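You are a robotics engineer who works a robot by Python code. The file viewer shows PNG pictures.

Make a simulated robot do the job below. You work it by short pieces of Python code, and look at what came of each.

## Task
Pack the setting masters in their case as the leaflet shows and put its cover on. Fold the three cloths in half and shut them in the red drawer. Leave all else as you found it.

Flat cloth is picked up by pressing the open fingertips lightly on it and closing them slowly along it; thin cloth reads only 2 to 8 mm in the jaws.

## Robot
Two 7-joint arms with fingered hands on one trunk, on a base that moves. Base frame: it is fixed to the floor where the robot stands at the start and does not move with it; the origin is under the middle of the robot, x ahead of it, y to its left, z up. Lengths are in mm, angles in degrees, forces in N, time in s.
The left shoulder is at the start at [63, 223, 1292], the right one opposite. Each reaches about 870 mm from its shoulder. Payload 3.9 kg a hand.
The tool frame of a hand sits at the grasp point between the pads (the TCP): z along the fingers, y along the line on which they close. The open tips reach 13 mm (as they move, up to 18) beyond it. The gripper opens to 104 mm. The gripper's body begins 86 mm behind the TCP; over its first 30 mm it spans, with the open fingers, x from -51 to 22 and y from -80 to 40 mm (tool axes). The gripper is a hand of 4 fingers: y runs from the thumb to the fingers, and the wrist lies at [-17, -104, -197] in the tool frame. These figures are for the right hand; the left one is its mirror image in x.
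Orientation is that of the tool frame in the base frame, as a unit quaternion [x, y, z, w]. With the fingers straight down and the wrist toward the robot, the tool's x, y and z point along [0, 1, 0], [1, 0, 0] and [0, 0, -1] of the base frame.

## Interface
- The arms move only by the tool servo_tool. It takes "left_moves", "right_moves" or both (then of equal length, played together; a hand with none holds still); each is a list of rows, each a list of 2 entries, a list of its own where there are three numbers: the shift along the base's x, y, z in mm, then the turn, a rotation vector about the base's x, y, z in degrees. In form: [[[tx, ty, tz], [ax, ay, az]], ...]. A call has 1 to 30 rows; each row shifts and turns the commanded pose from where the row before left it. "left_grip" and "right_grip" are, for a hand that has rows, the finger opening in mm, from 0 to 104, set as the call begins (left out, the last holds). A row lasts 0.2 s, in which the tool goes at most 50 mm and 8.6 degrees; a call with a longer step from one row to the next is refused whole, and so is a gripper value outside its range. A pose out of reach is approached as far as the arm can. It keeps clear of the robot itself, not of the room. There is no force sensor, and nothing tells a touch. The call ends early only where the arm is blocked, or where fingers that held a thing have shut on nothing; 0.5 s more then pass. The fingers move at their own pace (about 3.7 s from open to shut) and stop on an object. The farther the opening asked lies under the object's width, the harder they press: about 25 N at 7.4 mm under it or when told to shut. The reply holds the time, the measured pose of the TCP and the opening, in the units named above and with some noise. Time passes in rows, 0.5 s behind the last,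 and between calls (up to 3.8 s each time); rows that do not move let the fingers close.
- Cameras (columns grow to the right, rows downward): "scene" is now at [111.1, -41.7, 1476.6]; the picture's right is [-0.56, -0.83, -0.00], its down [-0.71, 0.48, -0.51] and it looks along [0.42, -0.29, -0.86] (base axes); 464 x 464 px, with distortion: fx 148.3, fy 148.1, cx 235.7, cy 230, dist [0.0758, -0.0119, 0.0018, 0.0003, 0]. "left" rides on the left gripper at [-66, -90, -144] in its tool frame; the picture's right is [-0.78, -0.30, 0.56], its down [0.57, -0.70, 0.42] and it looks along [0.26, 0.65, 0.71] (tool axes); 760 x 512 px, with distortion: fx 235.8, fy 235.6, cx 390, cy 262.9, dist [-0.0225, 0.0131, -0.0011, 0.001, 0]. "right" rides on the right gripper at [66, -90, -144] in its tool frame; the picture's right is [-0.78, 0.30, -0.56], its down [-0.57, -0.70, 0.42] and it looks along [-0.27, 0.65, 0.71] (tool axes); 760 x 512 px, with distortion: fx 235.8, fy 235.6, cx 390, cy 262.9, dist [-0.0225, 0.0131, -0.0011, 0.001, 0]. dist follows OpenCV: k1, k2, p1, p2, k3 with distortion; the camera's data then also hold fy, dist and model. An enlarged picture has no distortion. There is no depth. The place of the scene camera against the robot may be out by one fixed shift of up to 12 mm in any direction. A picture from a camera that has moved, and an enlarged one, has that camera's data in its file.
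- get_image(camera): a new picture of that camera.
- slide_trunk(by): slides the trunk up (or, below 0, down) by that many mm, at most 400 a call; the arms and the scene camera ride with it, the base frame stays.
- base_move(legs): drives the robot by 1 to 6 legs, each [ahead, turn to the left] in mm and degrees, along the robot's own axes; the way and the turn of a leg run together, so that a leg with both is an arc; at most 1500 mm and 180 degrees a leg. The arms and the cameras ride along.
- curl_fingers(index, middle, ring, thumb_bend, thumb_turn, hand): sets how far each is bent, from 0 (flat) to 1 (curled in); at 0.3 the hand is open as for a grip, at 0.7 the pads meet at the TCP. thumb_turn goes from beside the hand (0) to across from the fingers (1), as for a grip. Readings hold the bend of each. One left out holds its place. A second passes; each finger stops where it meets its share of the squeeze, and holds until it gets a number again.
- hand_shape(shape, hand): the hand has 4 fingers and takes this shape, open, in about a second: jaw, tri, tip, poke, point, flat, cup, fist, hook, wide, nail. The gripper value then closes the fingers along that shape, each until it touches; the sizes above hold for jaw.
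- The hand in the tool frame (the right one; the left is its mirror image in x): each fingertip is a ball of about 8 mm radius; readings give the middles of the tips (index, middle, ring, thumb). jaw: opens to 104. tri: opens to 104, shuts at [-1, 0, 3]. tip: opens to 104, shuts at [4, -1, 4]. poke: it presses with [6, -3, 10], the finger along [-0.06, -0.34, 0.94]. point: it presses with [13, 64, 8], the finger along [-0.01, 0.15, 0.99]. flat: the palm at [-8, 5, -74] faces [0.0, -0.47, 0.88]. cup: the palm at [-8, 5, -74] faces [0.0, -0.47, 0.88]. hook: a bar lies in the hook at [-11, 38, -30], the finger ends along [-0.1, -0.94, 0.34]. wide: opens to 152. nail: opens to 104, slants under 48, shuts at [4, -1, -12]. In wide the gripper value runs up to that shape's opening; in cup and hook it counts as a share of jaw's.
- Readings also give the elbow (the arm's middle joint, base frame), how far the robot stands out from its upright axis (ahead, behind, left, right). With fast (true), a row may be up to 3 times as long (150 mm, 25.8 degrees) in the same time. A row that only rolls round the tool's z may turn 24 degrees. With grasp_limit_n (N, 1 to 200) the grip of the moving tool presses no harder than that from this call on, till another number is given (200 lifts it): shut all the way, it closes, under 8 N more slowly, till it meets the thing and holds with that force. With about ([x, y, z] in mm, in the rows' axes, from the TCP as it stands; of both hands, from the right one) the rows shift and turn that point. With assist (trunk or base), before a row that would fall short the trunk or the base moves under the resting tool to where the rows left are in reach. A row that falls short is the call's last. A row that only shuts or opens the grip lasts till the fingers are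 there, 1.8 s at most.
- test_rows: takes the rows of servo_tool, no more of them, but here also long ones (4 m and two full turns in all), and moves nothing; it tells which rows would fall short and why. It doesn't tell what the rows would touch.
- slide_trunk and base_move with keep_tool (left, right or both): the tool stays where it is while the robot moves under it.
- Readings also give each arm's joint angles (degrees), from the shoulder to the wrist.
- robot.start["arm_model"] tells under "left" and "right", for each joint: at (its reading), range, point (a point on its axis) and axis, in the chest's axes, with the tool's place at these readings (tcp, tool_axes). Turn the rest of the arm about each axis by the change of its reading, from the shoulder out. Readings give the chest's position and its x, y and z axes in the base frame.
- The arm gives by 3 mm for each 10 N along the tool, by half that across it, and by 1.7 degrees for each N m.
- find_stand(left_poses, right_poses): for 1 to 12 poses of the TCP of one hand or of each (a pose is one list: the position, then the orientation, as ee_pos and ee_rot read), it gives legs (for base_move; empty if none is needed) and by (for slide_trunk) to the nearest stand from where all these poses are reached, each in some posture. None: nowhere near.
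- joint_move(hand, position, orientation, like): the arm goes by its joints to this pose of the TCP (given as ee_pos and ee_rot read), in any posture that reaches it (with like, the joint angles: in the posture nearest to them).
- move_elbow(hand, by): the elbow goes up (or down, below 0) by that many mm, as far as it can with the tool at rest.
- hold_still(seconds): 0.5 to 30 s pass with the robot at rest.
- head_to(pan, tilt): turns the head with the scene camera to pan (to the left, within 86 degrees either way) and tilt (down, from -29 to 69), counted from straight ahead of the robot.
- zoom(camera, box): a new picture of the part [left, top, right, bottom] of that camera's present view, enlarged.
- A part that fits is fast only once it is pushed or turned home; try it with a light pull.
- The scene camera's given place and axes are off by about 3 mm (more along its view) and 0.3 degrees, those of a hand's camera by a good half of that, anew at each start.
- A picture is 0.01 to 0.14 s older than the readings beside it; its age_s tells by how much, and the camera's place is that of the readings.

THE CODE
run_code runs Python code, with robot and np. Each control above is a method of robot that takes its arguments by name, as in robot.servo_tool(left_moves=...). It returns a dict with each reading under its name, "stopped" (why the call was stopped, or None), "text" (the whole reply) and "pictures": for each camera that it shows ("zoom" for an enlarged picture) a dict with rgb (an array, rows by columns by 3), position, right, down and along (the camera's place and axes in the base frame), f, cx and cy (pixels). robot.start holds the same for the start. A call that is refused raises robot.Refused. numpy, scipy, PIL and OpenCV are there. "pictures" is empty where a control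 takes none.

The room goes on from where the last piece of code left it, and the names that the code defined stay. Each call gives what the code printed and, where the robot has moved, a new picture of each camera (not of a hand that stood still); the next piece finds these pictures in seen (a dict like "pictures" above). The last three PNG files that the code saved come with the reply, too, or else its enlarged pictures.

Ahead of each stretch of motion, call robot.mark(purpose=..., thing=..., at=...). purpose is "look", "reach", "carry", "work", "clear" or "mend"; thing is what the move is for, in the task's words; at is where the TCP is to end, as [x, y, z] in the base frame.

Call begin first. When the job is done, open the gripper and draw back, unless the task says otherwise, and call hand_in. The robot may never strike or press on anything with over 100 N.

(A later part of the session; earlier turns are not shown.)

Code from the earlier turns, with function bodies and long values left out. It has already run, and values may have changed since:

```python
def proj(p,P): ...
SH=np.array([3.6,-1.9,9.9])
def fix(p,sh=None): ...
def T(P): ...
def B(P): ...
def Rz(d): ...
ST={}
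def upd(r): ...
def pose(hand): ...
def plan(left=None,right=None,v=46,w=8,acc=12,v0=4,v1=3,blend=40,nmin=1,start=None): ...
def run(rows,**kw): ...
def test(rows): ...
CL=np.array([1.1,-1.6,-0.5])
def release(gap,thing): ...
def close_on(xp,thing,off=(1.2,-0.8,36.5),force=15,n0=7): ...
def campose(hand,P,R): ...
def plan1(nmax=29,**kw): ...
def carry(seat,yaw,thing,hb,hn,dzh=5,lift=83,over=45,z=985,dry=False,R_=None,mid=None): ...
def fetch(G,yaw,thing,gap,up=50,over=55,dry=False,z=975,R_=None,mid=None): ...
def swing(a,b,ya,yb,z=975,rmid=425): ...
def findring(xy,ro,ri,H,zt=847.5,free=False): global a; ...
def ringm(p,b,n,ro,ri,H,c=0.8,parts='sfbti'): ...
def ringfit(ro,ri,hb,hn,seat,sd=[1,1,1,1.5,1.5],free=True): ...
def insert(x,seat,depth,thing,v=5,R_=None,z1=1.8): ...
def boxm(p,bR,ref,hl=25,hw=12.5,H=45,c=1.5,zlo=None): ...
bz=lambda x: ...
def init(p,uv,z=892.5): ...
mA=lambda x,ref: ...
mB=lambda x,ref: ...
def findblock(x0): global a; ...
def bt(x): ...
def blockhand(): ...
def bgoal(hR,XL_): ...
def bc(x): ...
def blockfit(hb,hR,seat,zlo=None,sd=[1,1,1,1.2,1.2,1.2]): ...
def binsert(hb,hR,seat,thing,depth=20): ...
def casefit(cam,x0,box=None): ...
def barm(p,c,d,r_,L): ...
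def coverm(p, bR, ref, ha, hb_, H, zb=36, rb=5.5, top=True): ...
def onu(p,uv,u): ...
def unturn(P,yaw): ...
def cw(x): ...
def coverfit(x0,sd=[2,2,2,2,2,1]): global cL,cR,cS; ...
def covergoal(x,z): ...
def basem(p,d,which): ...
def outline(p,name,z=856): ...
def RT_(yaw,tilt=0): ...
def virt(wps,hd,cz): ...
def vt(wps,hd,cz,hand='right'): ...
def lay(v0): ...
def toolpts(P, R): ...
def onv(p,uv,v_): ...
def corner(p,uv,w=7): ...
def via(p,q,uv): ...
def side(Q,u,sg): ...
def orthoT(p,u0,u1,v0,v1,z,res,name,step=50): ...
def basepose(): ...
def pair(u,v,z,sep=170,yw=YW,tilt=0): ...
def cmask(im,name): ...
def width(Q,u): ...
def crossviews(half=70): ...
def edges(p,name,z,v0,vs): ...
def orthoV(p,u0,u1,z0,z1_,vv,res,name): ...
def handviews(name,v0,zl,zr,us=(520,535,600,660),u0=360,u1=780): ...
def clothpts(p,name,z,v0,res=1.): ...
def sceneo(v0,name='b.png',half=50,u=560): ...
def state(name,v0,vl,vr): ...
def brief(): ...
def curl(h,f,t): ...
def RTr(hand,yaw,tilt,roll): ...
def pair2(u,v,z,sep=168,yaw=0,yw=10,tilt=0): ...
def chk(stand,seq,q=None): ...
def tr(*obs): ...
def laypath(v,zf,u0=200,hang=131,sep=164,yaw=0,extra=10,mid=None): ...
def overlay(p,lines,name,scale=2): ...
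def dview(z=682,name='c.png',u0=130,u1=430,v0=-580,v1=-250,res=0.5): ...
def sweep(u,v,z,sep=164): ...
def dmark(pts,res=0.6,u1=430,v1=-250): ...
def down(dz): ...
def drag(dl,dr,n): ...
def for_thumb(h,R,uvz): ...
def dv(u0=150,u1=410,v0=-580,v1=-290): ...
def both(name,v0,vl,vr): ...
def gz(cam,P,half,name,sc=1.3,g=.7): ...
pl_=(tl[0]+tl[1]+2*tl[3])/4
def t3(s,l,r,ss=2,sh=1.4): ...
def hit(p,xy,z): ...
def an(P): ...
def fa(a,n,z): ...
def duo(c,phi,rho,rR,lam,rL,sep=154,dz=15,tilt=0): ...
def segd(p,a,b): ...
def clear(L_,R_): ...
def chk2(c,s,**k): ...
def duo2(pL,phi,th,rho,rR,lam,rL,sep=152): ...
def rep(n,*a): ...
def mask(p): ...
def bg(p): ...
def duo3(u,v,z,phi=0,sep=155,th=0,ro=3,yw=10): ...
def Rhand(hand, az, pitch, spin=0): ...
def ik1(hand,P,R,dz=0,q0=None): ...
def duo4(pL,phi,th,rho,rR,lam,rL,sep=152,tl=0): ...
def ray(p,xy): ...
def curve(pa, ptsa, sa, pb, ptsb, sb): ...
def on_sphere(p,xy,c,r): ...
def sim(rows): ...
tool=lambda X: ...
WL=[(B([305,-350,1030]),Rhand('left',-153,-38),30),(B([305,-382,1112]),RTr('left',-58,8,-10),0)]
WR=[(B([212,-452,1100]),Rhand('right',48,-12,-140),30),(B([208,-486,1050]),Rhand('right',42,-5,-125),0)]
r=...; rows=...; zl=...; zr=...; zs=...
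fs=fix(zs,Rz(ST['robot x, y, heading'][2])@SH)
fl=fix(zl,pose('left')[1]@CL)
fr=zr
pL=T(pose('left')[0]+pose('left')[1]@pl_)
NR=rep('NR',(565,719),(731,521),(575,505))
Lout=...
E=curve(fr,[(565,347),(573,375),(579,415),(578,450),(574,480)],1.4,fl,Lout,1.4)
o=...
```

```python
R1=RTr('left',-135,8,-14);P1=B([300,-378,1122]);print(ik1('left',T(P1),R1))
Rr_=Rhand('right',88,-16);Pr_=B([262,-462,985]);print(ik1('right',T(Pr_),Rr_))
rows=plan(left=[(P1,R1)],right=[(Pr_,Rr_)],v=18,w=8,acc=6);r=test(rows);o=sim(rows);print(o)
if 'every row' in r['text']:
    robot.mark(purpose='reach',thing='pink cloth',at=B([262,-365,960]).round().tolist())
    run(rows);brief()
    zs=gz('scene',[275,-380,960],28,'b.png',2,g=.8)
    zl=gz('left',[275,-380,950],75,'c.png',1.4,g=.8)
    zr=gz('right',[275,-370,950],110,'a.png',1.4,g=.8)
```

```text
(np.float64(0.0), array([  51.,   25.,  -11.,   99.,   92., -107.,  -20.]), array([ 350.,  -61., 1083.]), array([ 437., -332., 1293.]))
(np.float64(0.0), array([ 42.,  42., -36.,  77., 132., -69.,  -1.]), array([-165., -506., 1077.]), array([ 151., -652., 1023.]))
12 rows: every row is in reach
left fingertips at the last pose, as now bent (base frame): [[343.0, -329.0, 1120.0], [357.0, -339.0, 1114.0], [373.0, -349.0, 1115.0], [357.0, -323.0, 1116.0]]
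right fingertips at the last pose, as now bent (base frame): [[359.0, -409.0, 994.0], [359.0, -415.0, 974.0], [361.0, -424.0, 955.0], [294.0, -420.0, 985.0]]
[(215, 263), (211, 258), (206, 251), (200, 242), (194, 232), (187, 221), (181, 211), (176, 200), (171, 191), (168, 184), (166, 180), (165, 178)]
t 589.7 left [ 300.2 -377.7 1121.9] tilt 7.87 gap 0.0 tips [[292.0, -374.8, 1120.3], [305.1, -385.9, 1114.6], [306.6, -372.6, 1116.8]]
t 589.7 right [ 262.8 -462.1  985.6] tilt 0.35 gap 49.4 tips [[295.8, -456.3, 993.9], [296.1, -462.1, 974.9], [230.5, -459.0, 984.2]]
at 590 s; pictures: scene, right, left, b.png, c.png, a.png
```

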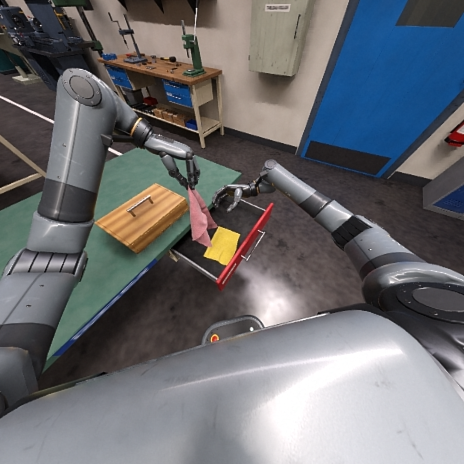

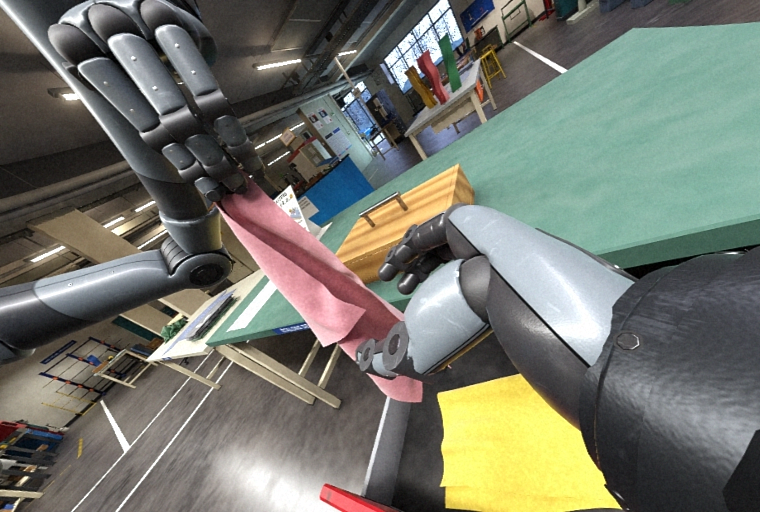

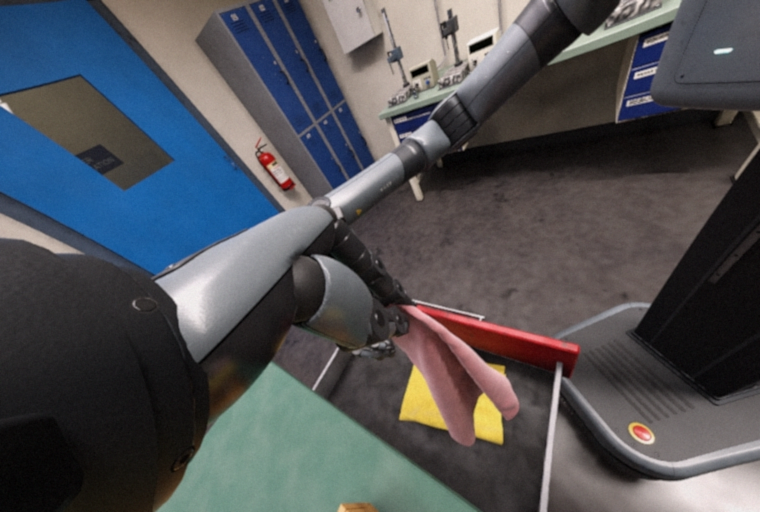

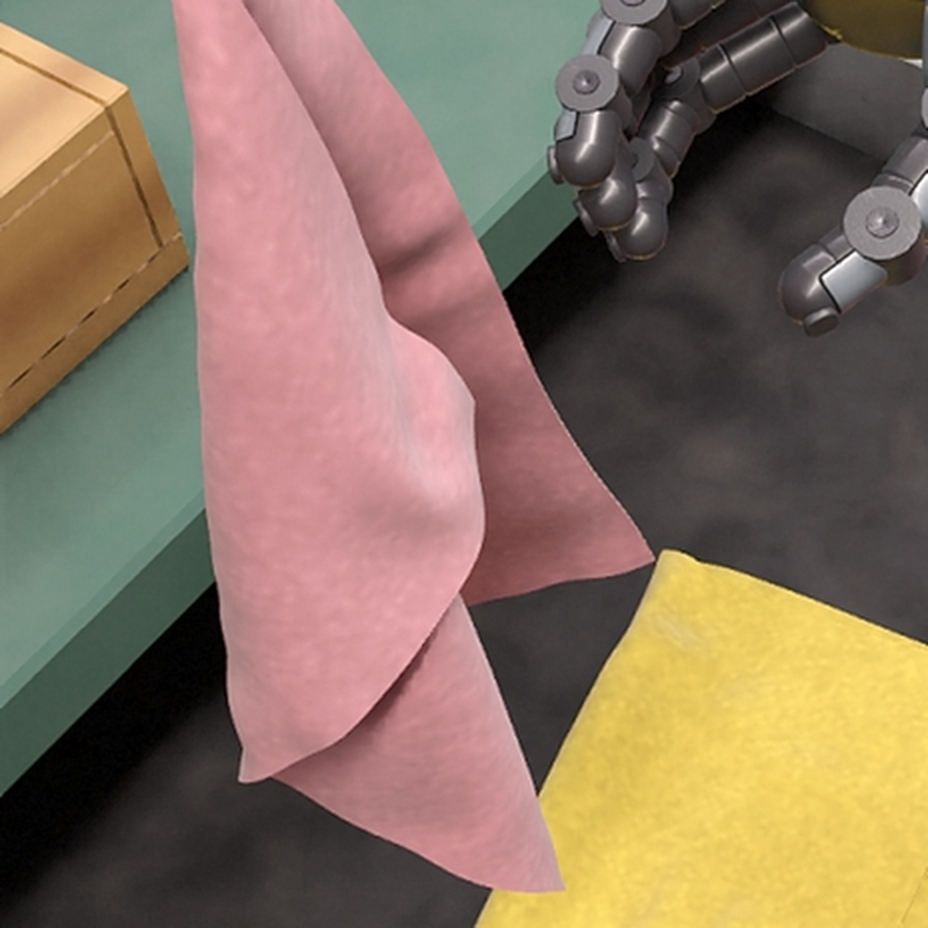

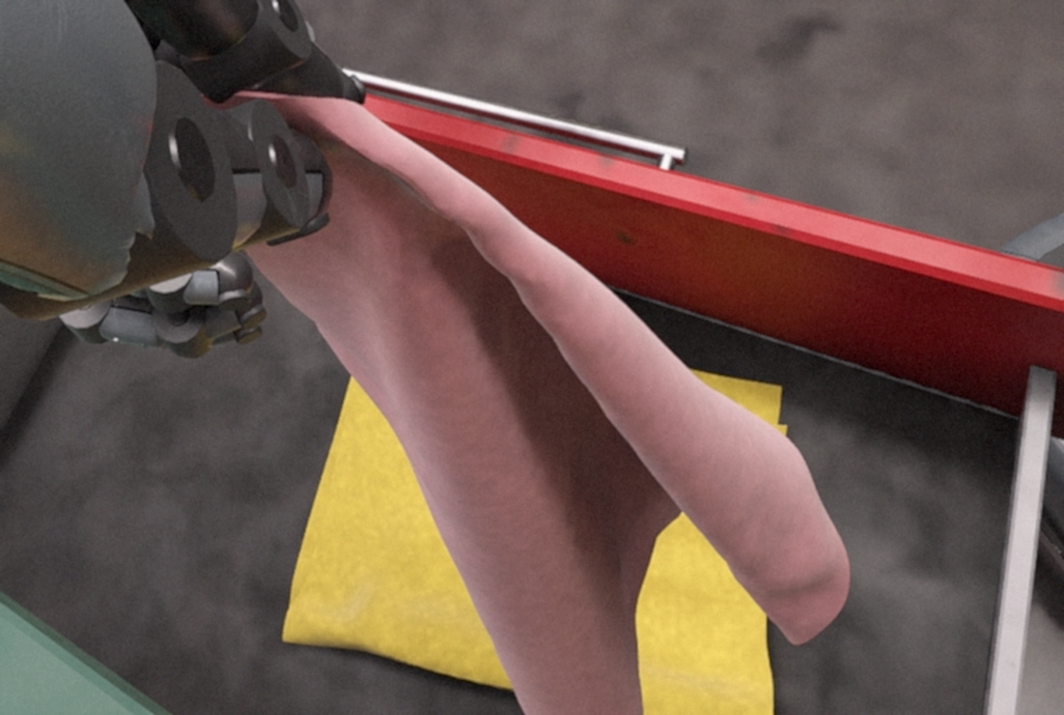

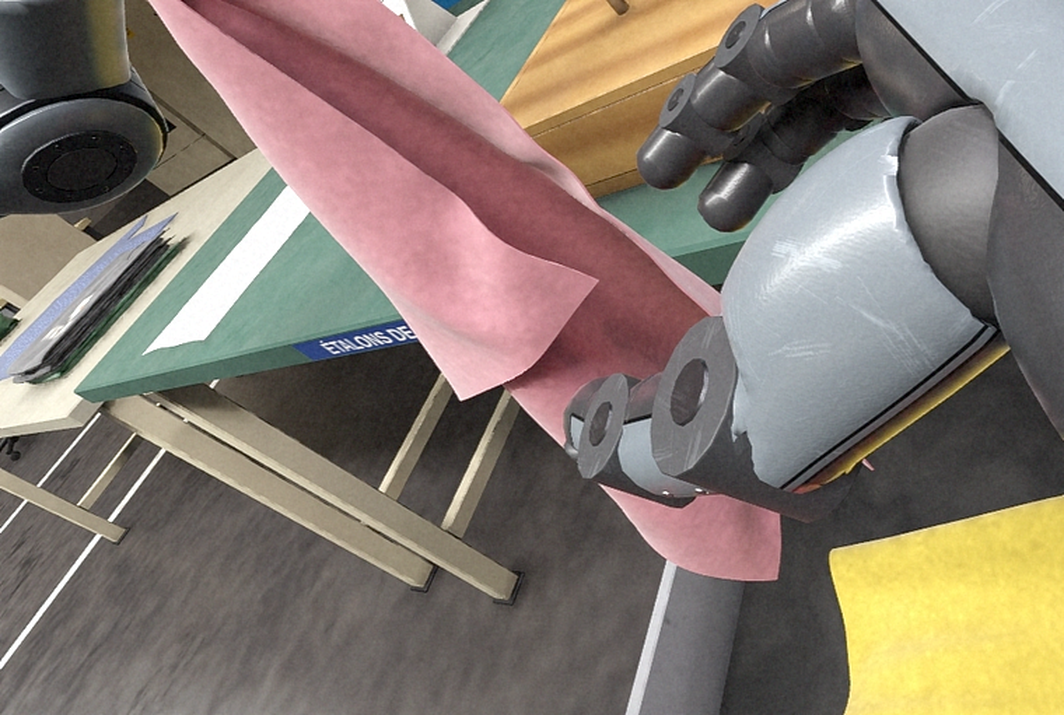

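```python
fs=fix(zs,Rz(ST['robot x, y, heading'][2])@SH);fl=fix(zl,pose('left')[1]@CL);fr=zr
pL=T(pose('left')[0]+pose('left')[1]@pl_);print(pL)
NR=rep('NR',(474,403),None,(599,281));rep('tip',(242,780),(800,644),(462,400));rep('FL',(654,561),None,(872,470));rep('FR?',(565,890),None,(778,578))
Sl=[(474,403),(478,450),(484,520),(480,555),(455,600),(410,665),(360,720),(300,762),(242,780)]
Ss=[(474,403),(460,372),(440,348),(415,333),(388,315),(378,270),(345,190),(300,105),(245,5)]
print('long');E=curve(fr,[(580,303),(556,336),(533,367),(500,385)],1.4,fs,Sl,2)
print('short');E2=curve(fr,[(570,268),(530,254),(490,231),(455,194),(400,158),(300,95)],1.4,fs,Ss,2)
print('back edge');E3=curve(fr,[(440,40),(500,103),(560,160),(600,200),(660,245)],1.4,fs,[(335,0),(405,105),(445,170),(475,240),(530,365),(590,470),(654,561)],2)
```

```text
[ 302.  -375.6 1117.2]
NR [ 291.3 -403.2  960.5] [0.3, 0.3] 159
tip [ 292.6 -302.8  921.1] [4.1, 18.3, 17.0] 209
FL [ 281.1 -445.3  854.3] [0.4, 0.4] 273
FR? [ 265.1 -370.8  791.2] [0.4, 0.4] 328
long
(580, 303) [ 285.1 -396.6  959.4] 0.0
(556, 336) [ 276.3 -386.9  956.2] 0.1
(533, 367) [ 268.3 -376.3  952.4] 0.0
(500, 385) [ 263.3 -361.9  951.9] 0.0
short
(570, 268) [ 289.6 -400.7  971.2] 0.0
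(530, 254) [ 286.6 -396.3  983.9] 0.0
(490, 231) [ 286.8 -391.   997. ] 0.0
(455, 194) [ 291.7 -385.9 1010.8] 0.0
(400, 158) [ 289.6 -384.1 1030.4] 0.1
(300, 95) [ 287.2 -378.8 1061.7] 0.0
back edge
(440, 40) [ 306.9 -414.3 1049.6] 0.2
(500, 103) [ 302.5 -418.5 1027. ] 0.1
(560, 160) [ 300.4 -421.8 1003.7] 0.1
(600, 200) [ 299.  -423.6  986.6] 0.2
(660, 245) [ 299.5 -427.9  962.5] 0.2
at 590 s; pictures: none, as the robot has not moved
```

```python
o,d=ray(fr,np.array((599,281))/1.4)
for s in range(200,281,16):
    X=o+d*s;print(s,X.round(),round(np.linalg.norm(X-pL)),(proj(fs,B(X))*2).round(),(proj(fl,B(X))*1.4).round())
p0=np.array([303.6,-379.3,1107.8])
for X in([264,-426,951],[289,-416,939],[314,-406,927]):
    Y=pL+Rz(-77)@(np.array(X)-p0);print(Y.round(),(proj(fr,B(Y))*1.4).round(),(proj(fs,B(Y))*2).round())
z4=gz('scene',[280,-392,965],11,'b.png',1.8,g=1);z2=gz('right',[280,-392,965],50,'a.png',1.2,g=1)
```

```text
200 [ 267. -438.  986.] 149 [629. 280.] [323. 202.]
216 [ 275. -427.  978.] 151 [577. 320.] [355. 251.]
232 [ 283. -416.  970.] 154 [527. 359.] [387. 302.]
248 [ 291. -404.  961.] 159 [477. 398.] [420. 354.]
264 [ 299. -393.  953.] 165 [427. 436.] [455. 408.]
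280 [ 307. -382.  945.] 172 [378. 474.] [491. 464.]
[ 248. -348.  960.] [434. 419.] [468. 643.]
[ 263. -370.  948.] [521. 390.] [485. 578.]
[ 278. -392.  936.] [607. 362.] [501. 517.]
at 590 s; pictures: b.png, a.png
```

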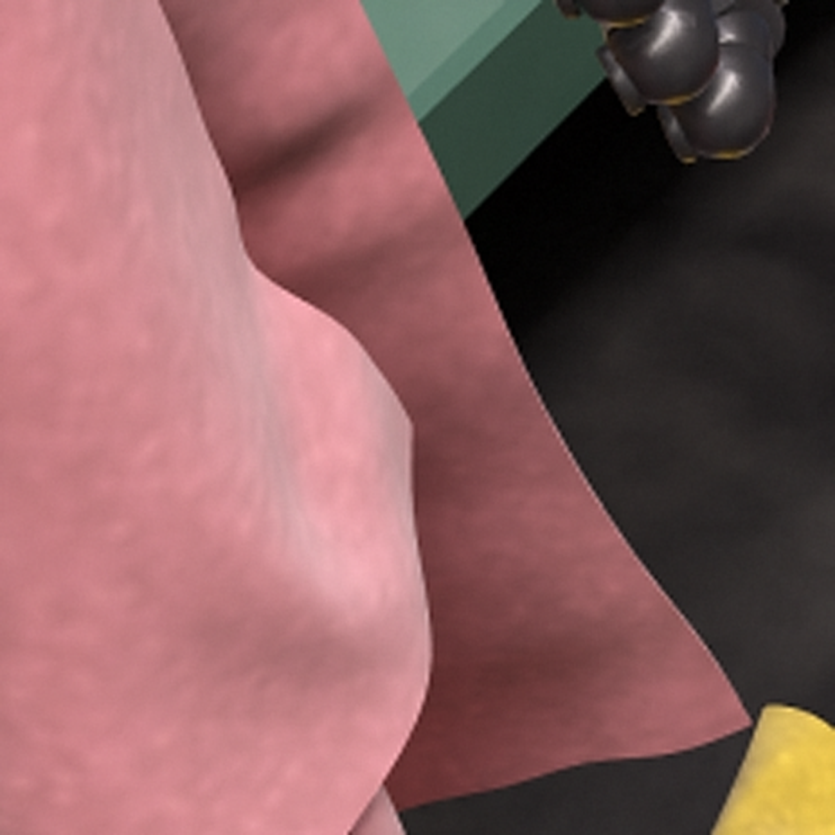

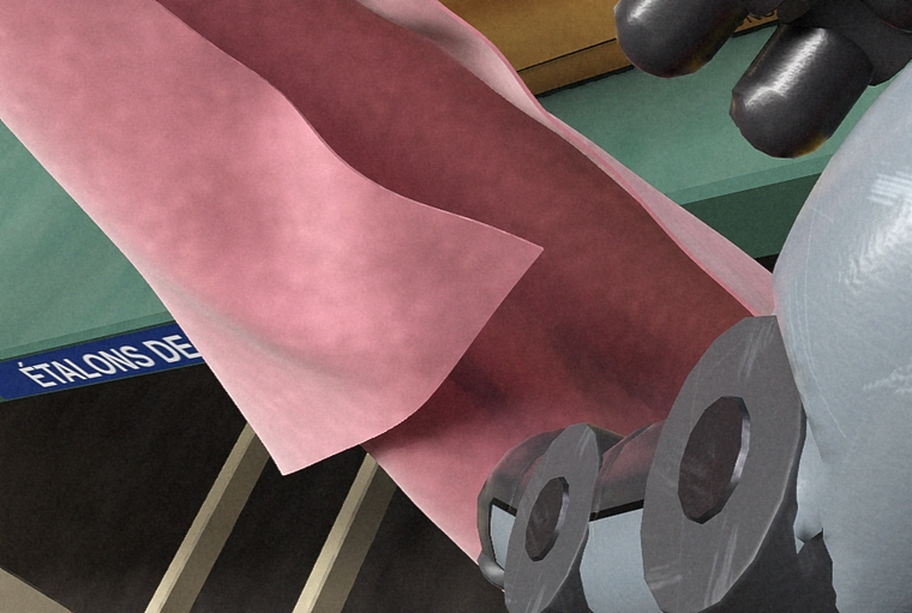

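```python
for xy,r_ in(((654,561),273),((560,582),273),((465,603),276)):
    X=on_sphere(fs,np.array(xy)/2,pL,r_);print(xy,X)
    X=np.array(X[1]);print('   at z 975',(pL+(X-pL)*(pL[2]-975)/(pL[2]-X[2])).round())
print('back edge low');curve(fs,[(500,290),(530,365),(560,420),(590,470),(620,512)],2,fr,[(560,160),(600,200),(660,240),(720,288),(872,470)],1.4)
# crease seen in both views
for s_,r_ in(((462,222),(572,172)),((385,275),(505,135))): print(t3(s_,None,r_))
print(T(fr['position']))
for az in(100,110,120): print(az,ik1('right',[277,-385,978],Rhand('right',az,-8)))
```

```text
(654, 561) [array([  87., -247., 1226.]), array([ 282., -446.,  854.])]
   at z 975 [ 291. -414.  975.]
(560, 582) [array([  93., -239., 1227.]), array([ 302., -428.,  849.])]
   at z 975 [ 302. -403.  975.]
(465, 603) [array([  96., -231., 1231.]), array([ 323., -410.,  844.])]
   at z 975 [ 313. -394.  975.]
back edge low
(500, 290) [ 299.2 -426.5  974.2] 0.1
(530, 365) [ 300.3 -432.   940.5] 0.1
(560, 420) [ 296.5 -435.1  917.4] 0.3
(590, 470) [ 292.  -437.6  897. ] 0.0
(620, 512) [ 287.  -441.3  877.6] 0.3
(array([ 301.2, -421.9,  999. ]), [1.2, 1.2])
(array([ 306.5, -398. , 1008.7]), [5.8, 5.8])
[ 169.2 -579.3 1088.1]
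100 (np.float64(0.0), array([ 44.,  31., -38.,  71., 133., -77.,  -1.]), array([-117., -482., 1057.]), array([ 209., -598.,  989.]))
110 (np.float64(0.0), array([ 51.,  24., -38.,  57., 132., -91.,  -5.]), array([ -68., -472., 1073.]), array([ 247., -606.,  989.]))
120 (np.float64(0.0), array([  61.,   15.,  -37.,   35.,  128., -105.,  -13.]), array([  -7., -448., 1103.]), array([ 286., -608.,  989.]))
at 590 s; pictures: none, as the robot has not moved
```

```python
Rg=Rhand('right',96,-12);G=np.array([277.5,-385,978.])
rows=plan(right=[(B([250,-438,983]),Rg,8),(B([275.5,-415,981]),Rg,8),(B([280,-399,979]),Rg,6),(B(G),Rg)],v=12,w=5,acc=5);r=test(rows)
if 'every row' in r['text']:
    run(rows,right_grip=44);brief()
    zs=gz('scene',[280,-390,970],20,'b.png',2,g=.8)
    zl=gz('left',[275,-380,960],70,'c.png',1.2,g=.8)
    zr=gz('right',[280,-385,975],90,'a.png',1.4,g=.8)
```

```text
9 rows: every row is in reach
right fingertips at the last pose, as now bent (base frame): [[360.0, -327.0, 987.0], [361.0, -331.0, 966.0], [363.0, -339.0, 947.0], [297.0, -346.0, 977.0]]
t 592.5 left [ 300.1 -378.1 1121.6] tilt 7.86 gap 0.0 tips [[291.8, -375.2, 1120.0], [305.0, -386.3, 1114.3], [306.4, -373.0, 1116.5]]
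t 592.5 right [ 277.4 -385.3  977.8] tilt -0.11 gap 44.3 tips [[306.8, -376.2, 985.9], [307.0, -380.3, 965.6], [248.0, -385.9, 977.7]]
at 594 s; pictures: scene, right, b.png, c.png, a.png
```

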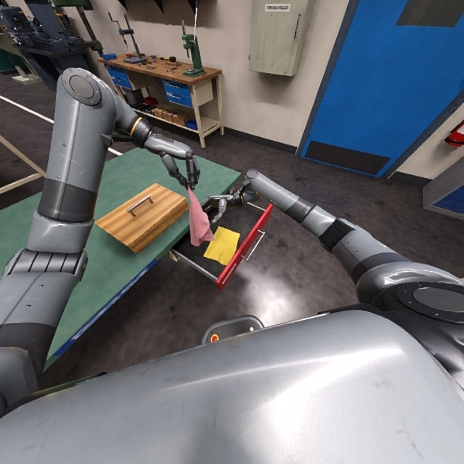

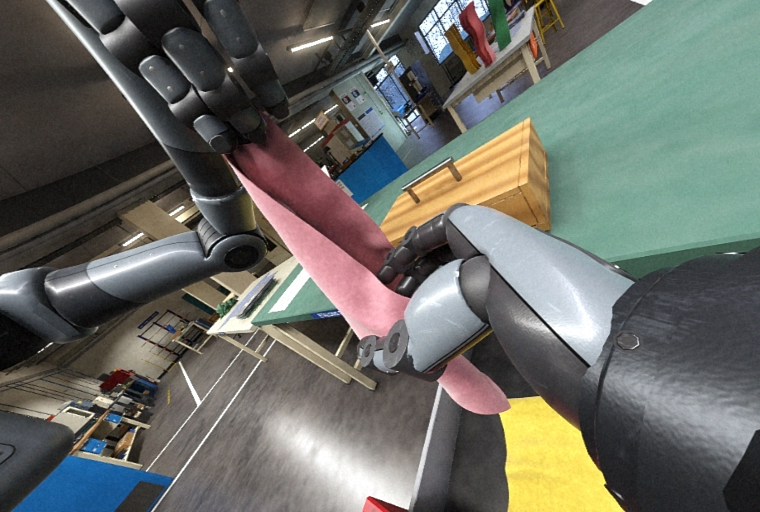

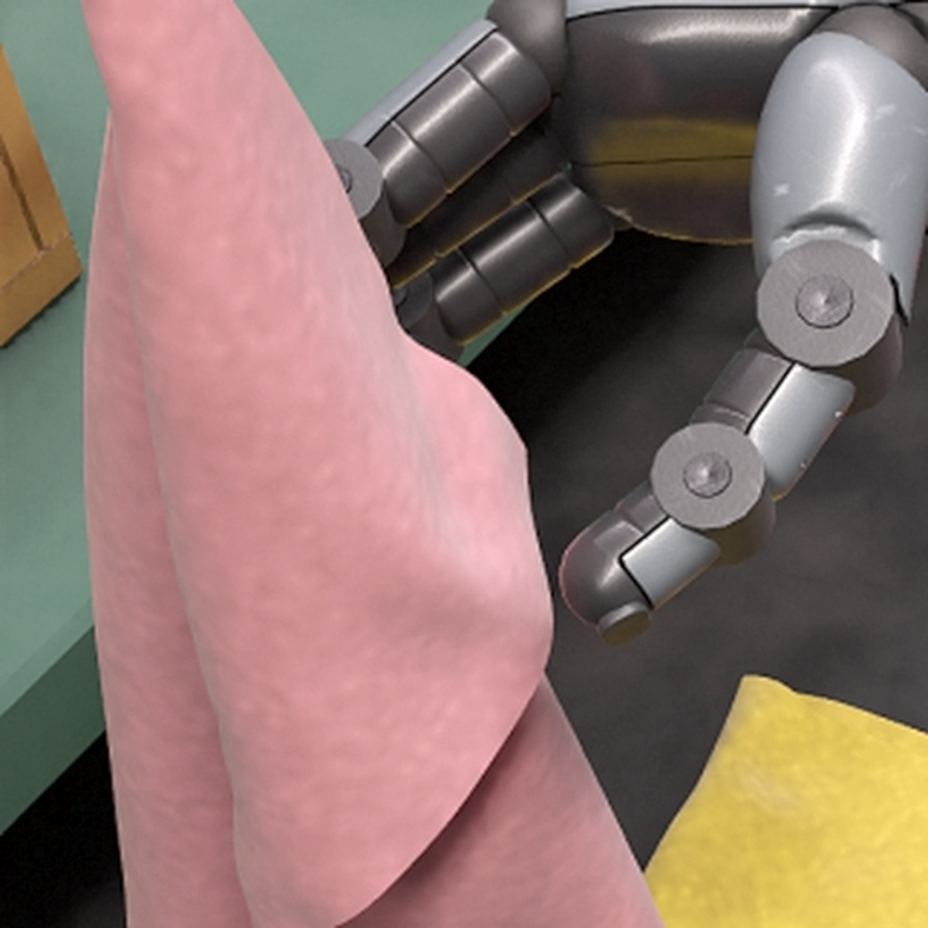

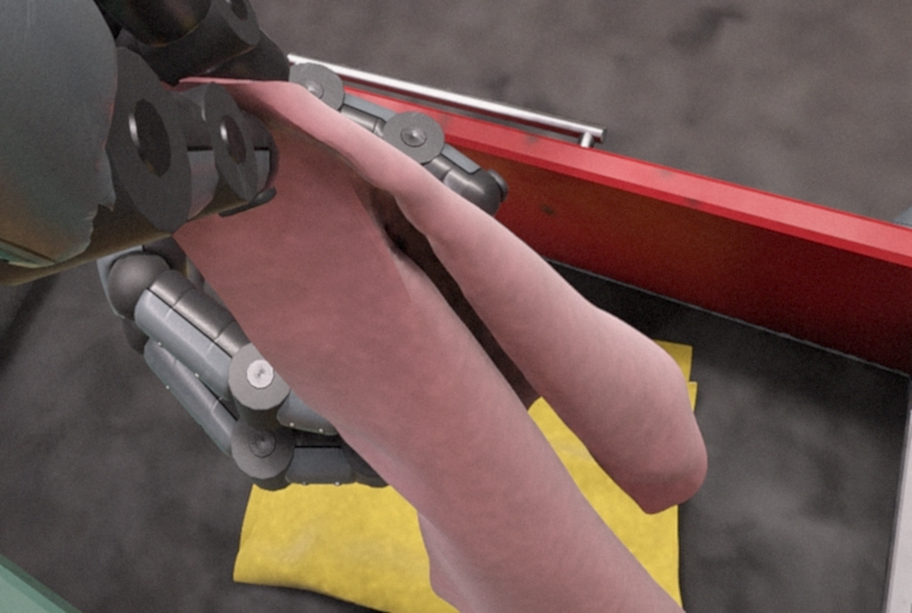

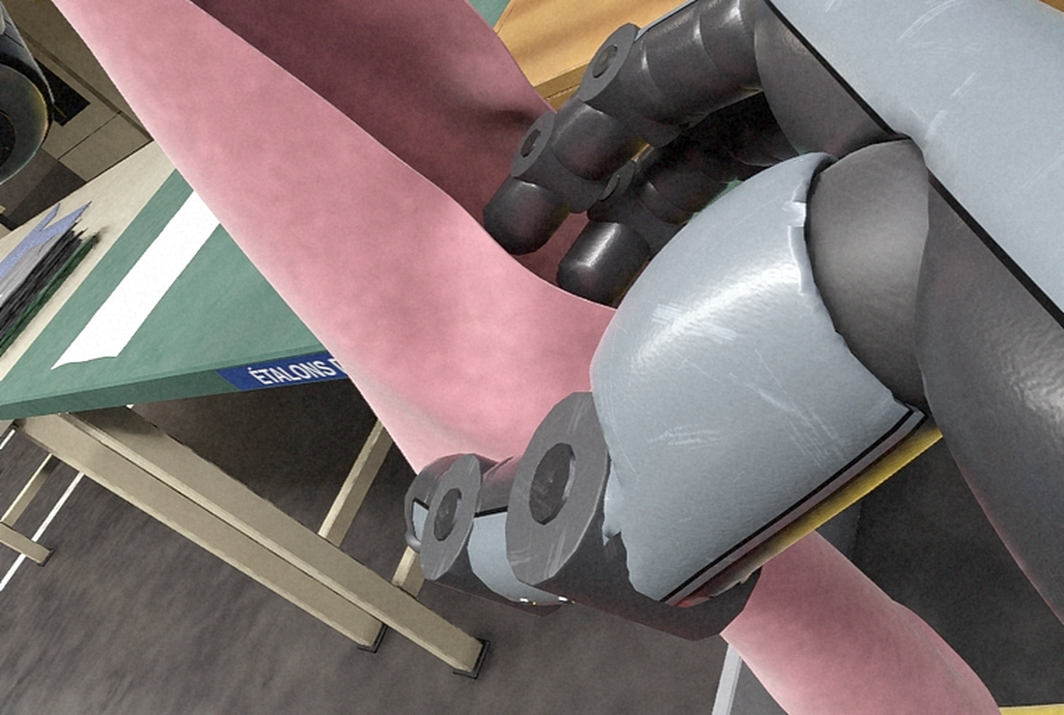

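```python
fs=fix(zs,Rz(ST['robot x, y, heading'][2])@SH);fl=fix(zl,pose('left')[1]@CL);fr=zr
P0,R0_=pose('right');tool=lambda X:((B(X)-P0)@R0_).round(1)
E2=curve(fr,[(300,88),(380,145),(450,195),(510,255),(570,292),(612,307)],1.4,fs,[(235,0),(290,85),(330,155),(370,245),(400,325),(440,355),(480,382),(527,450)],2);print(tool(E2))
o,d=ray(fs,np.array((527,450))/2);print([tool(o+d*(z-o[2])/d[2]).tolist() for z in(970,960,950)])
Xt,e=tr((fs,(603/2,572/2)),(fl,(478/1.2,192/1.2)),(fr,(443/1.4,497/1.4)));print('thumb',tool(Xt),e,ST['right_fingertips'][3])
```

```text
(300, 88) [ 287.3 -387.7 1042.8] 0.0
(380, 145) [ 288.1 -390.4 1026.6] 0.1
(450, 195) [ 289.1 -392.3 1011.1] 0.1
(510, 255) [ 285.1 -397.2  997.3] 0.1
(570, 292) [ 284.3 -402.6  985.7] 0.1
(612, 307) [ 286.2 -405.6  978. ] 0.0
[[ 62.9   9.5 -16.9]
 [ 46.5  10.  -16.2]
 [ 30.9  10.9 -14.9]
 [ 16.5   6.4 -16.4]
 [  4.    5.1 -19.2]
 [ -4.2   6.7 -20.7]]
[[-11.8, 1.0, -18.1], [-22.9, 7.0, -22.3], [-34.1, 12.9, -26.6]]
thumb [  2.2 -28.9   5.7] [3.8, 3.8, 0.0] [0.4, -29.3, 2.4]
at 594 s; pictures: none, as the robot has not moved
```

```python
d=R0_@np.array([0,2.,-4])
r=upd(robot.servo_tool(right_moves=[[d.tolist(),[0,0,0]]],right_grip=30))
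r=upd(robot.servo_tool(right_moves=[[[0,0,0],[0,0,0]]],right_grip=0,grasp_limit_n=15));brief();print(ST['right_bend'])
zs=gz('scene',[280,-390,970],20,'b.png',1.6,g=.8)
zr=gz('right',[280,-385,975],90,'a.png',1.1,g=.8)
```

```text
t 597.2 left [ 300.2 -378.1 1121.4] tilt 7.86 gap 0.0 tips [[291.9, -375.2, 1119.8], [305.1, -386.3, 1114.1], [307.0, -373.5, 1116.6]]
t 597.2 right [ 279.8 -388.6  979. ] tilt -0.11 gap 0.0 tips [[283.0, -382.5, 985.0], [283.0, -385.4, 966.9], [271.4, -385.6, 976.8]]
[0.69, 0.71, 0.72, 0.7, 1.0]
at 599 s; pictures: scene, right, b.png, a.png
```

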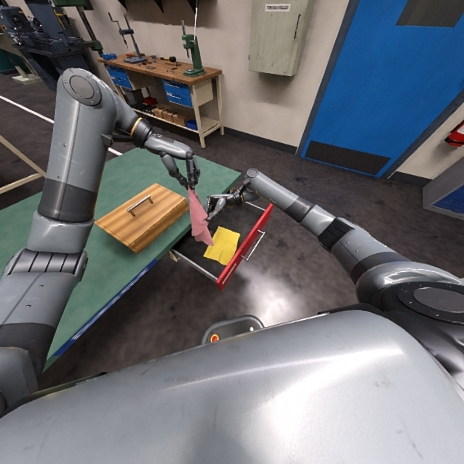

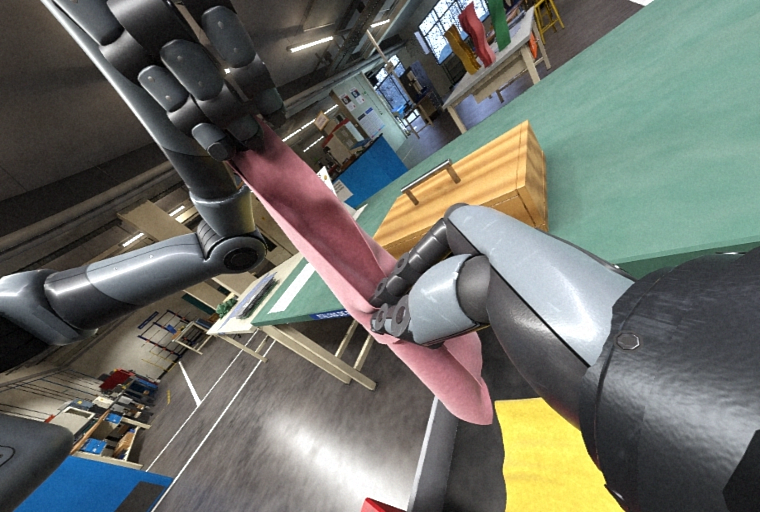

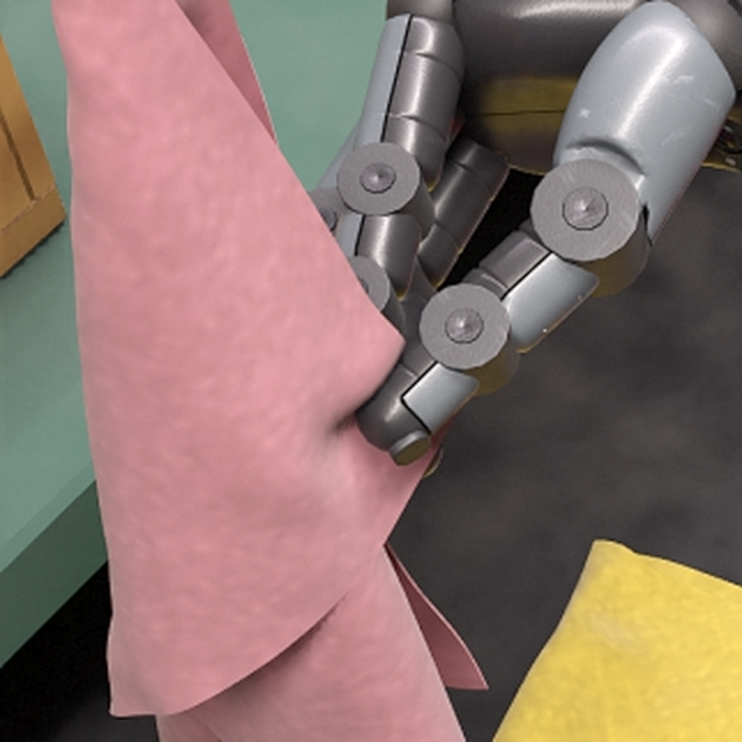

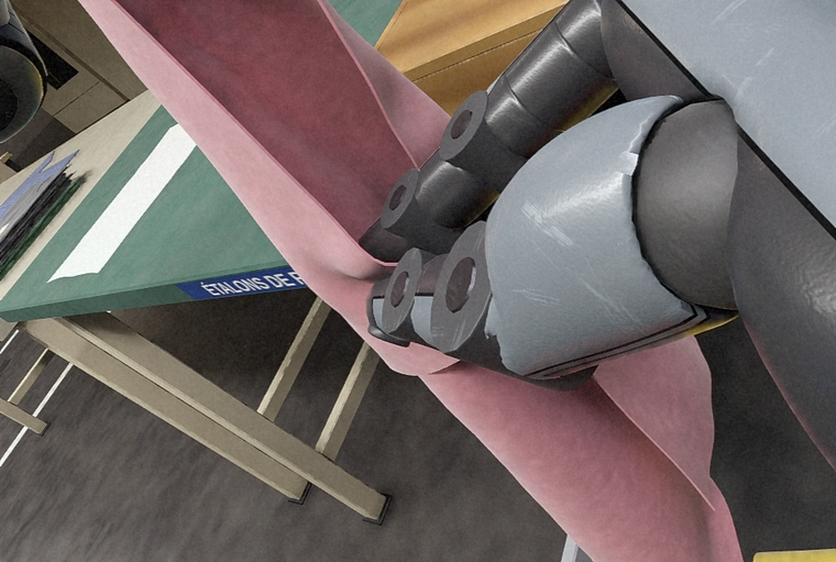

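```python
tl=np.array(ST['left_fingertips']);pl_=(tl[0]+tl[1]+2*tl[3])/4;tr_=np.array(ST['right_fingertips']);pr_=(tr_[0]+tr_[1]+2*tr_[3])/4;print(pl_,pr_)
def duo3(u,v,z,phi=0,sep=164,th=0,ro=2,yw=9,tilt=0):
    return duo([u,v,z],phi,yw,ro,-yw,ro,sep=sep,dz=th,tilt=tilt)
F=duo3(305,-442,1012,-12,sep=162,tilt=8)
for h,w in zip(('left','right'),F): print(ik1(h,T(w[0]),w[1]))
WL=[(B([308,-366,1082]),RTr('left',-80,8,-9),35),(*F[0],0)]
WR=[(B([276,-478,998]),RTr('right',2,4,-44),35),(*F[1],0)]
rows=plan(left=WL,right=WR,v=22,w=8.3,acc=7);r=test(rows);o=sim(rows);print(o)
if 'every row' in r['text'] and max(x[0] for x in o)<166 and min(x[1] for x in o)>15:
    robot.mark(purpose='carry',thing='pink cloth',at=F[1][0].round().tolist())
    run(rows);brief()
    zs=gz('scene',[305,-442,860],36,'b.png',2,g=.8)
    zl=gz('left',[305,-442,880],130,'c.png',1.2,g=.8)
    zr=gz('right',[305,-442,880],130,'a.png',1.2,g=.8)
```

```text
[ 2.2 -3.1  3.9] [-1.7 -2.2  4.5]
(np.float64(0.0), array([  44.,   34.,  -54.,  124.,   12., -114.,   90.]), array([ 353.,  -11., 1057.]), array([ 209., -297., 1196.]))
(np.float64(0.0), array([ 44.,  49., -40., 112.,  58., -61.,  18.]), array([-183., -521., 1103.]), array([ 157., -536., 1196.]))
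17 rows: every row is in reach
left fingertips at the last pose, as now bent (base frame): [[375.0, -323.0, 1013.0], [378.0, -305.0, 1011.0], [380.0, -287.0, 1016.0], [365.0, -311.0, 1012.0]]
right fingertips at the last pose, as now bent (base frame): [[365.0, -465.0, 1013.0], [366.0, -483.0, 1012.0], [364.0, -501.0, 1016.0], [355.0, -475.0, 1011.0]]
[(142, 118), (138, 121), (134, 126), (132, 133), (132, 141), (134, 150), (139, 157), (142, 161), (142, 160), (143, 158), (144, 155), (145, 141), (148, 111), (151, 83), (154, 60), (157, 44), (158, 37)]
t 603.0 left [ 323.  -366.1 1016.5] tilt 8.71 gap 0.0 tips [[324.1, -374.4, 1013.4], [327.5, -356.1, 1012.9], [314.0, -360.6, 1011.6]]
t 603.0 right [ 289.5 -520.  1016.1] tilt 8.20 gap 0.0 tips [[292.4, -513.1, 1012.8], [292.8, -531.7, 1012.4], [282.8, -522.2, 1012.2]]
at 604 s; pictures: scene, right, left, b.png, c.png, a.png
```

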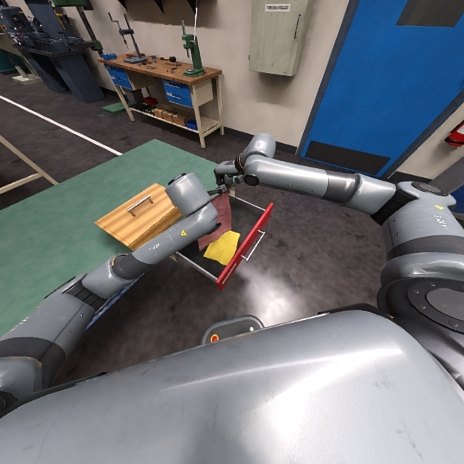

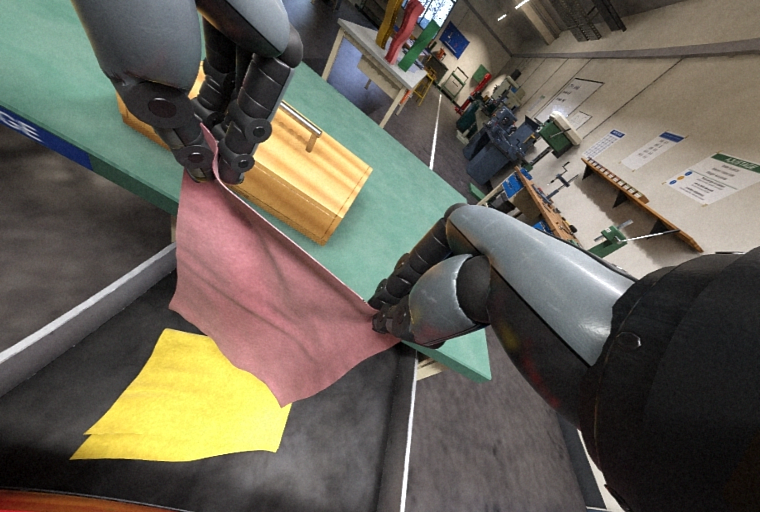

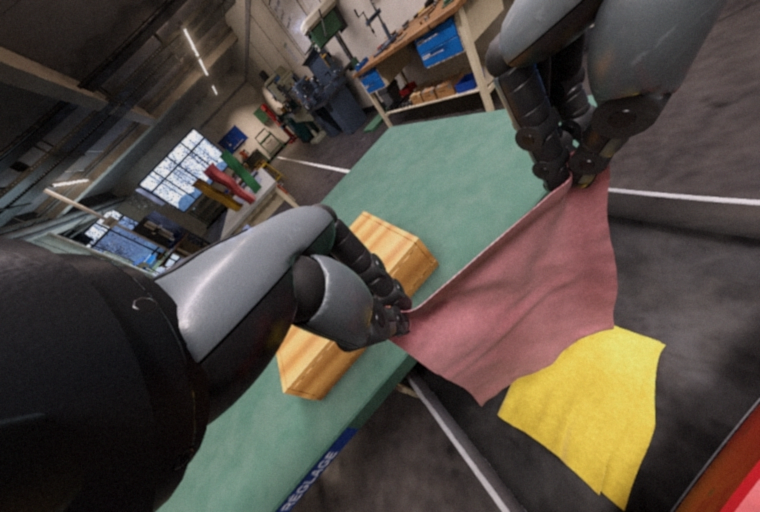

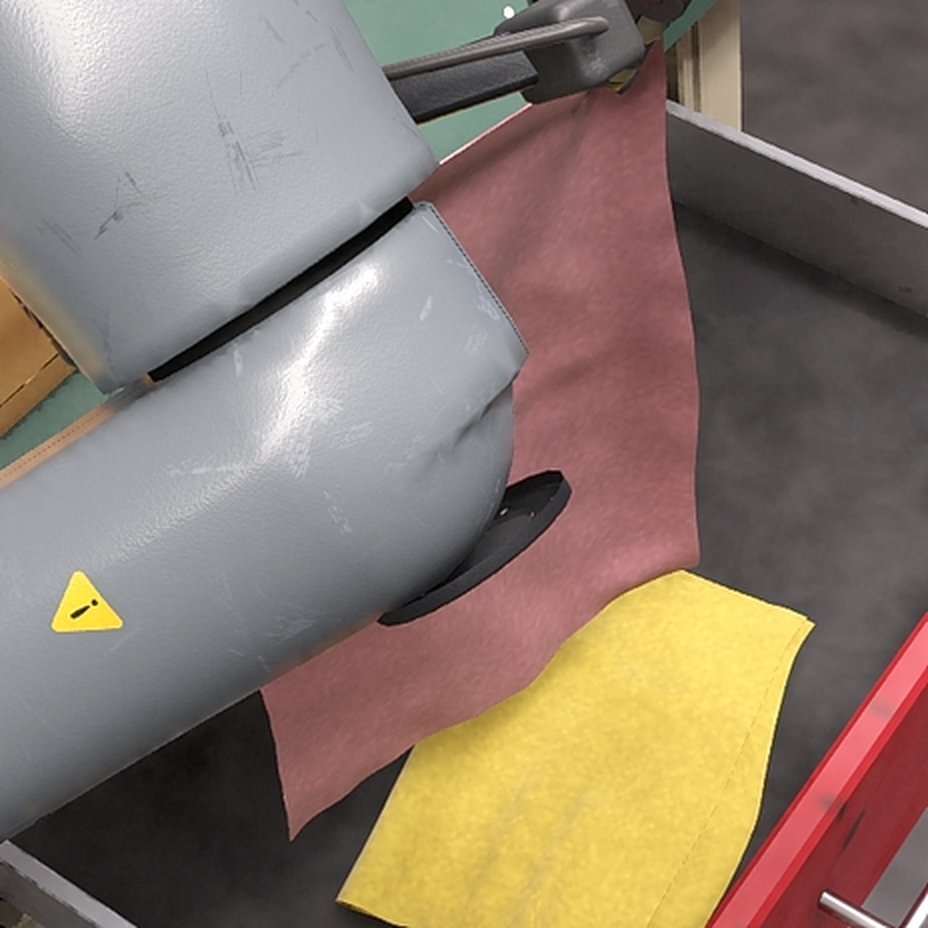

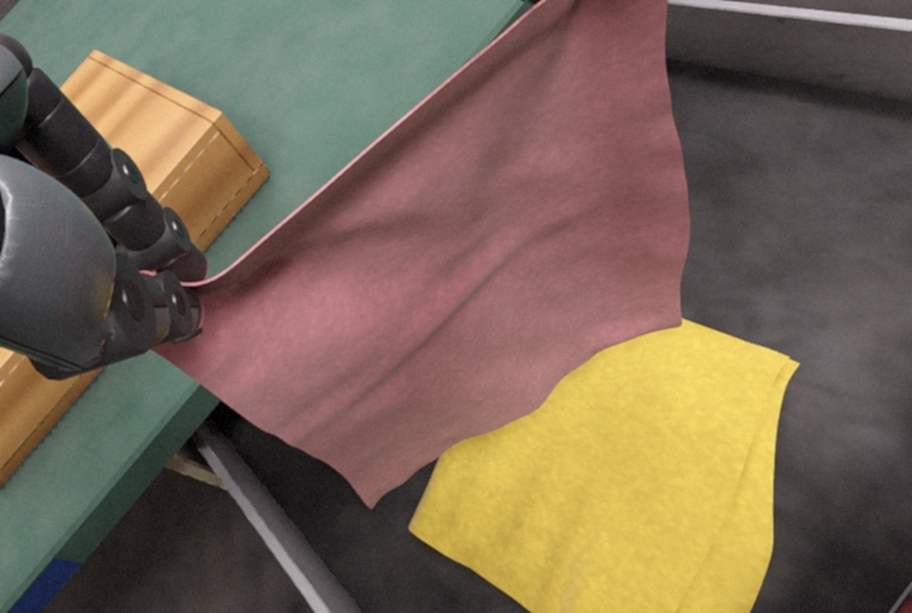

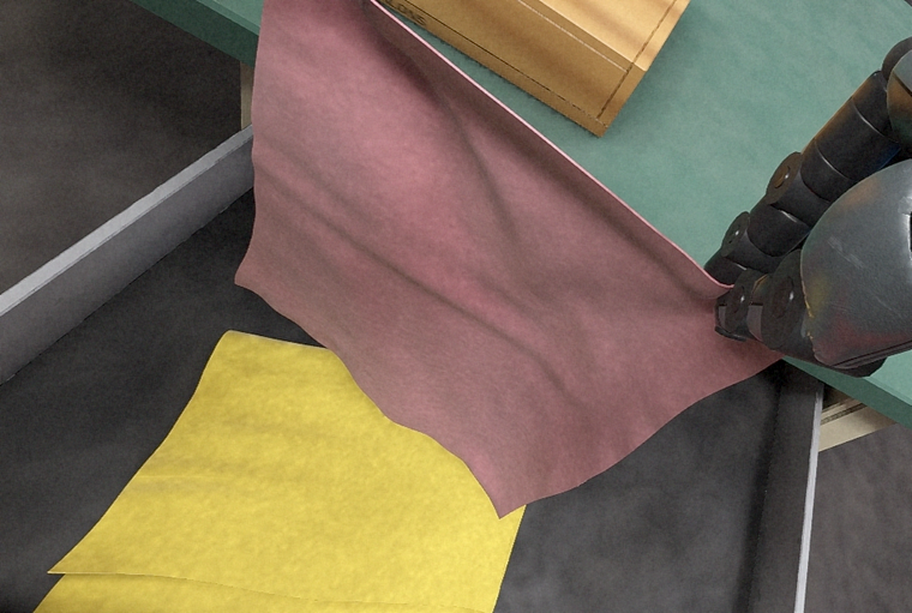

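```python
fs=fix(zs,Rz(ST['robot x, y, heading'][2])@SH);fl=fix(zl,pose('left')[1]@CL);fr=zr
pR=T(pose('right')[0]+pose('right')[1]@pr_);pL=T(pose('left')[0]+pose('left')[1]@pl_);print(pL,pR)
ax=(pR-pL)[:2]/np.linalg.norm((pR-pL)[:2]);nx=np.array([ax[1],-ax[0]]);O=(pL+pR)[:2]/2
for n,a in dict(BL=((291,841),(371,509),(235,283)),BR=((700,568),(681,325),(501,519)),Bm=((525,686),(535,411),(400,421))).items():
    X,e=t3(*a,sh=1.2);print(n,X,an(X),e)
z3=gz('left',pR+[0,-8,6],30,'c.png',1.1,g=.6);z2=gz('right',pL+[0,8,6],30,'a.png',1.1,g=.7)
z4=gz('scene',pR+[0,-8,6],9,'b.png',1.5,g=.7)
```

```text
[ 321.5 -363.3 1012.2] [ 287.8 -521.5 1011.3]
BL [ 320.9 -331.4  748.5] [-112.    7.  748.] [0.5, 1.9, 1.5]
BR [ 264.1 -530.2  737.4] [ 94.  21. 737.] [0.9, 1.7, 0.8]
Bm [ 295.1 -446.3  725.5] [  6.   9. 726.] [2.0, 4.6, 3.6]
at 604 s; pictures: c.png, a.png, b.png
```

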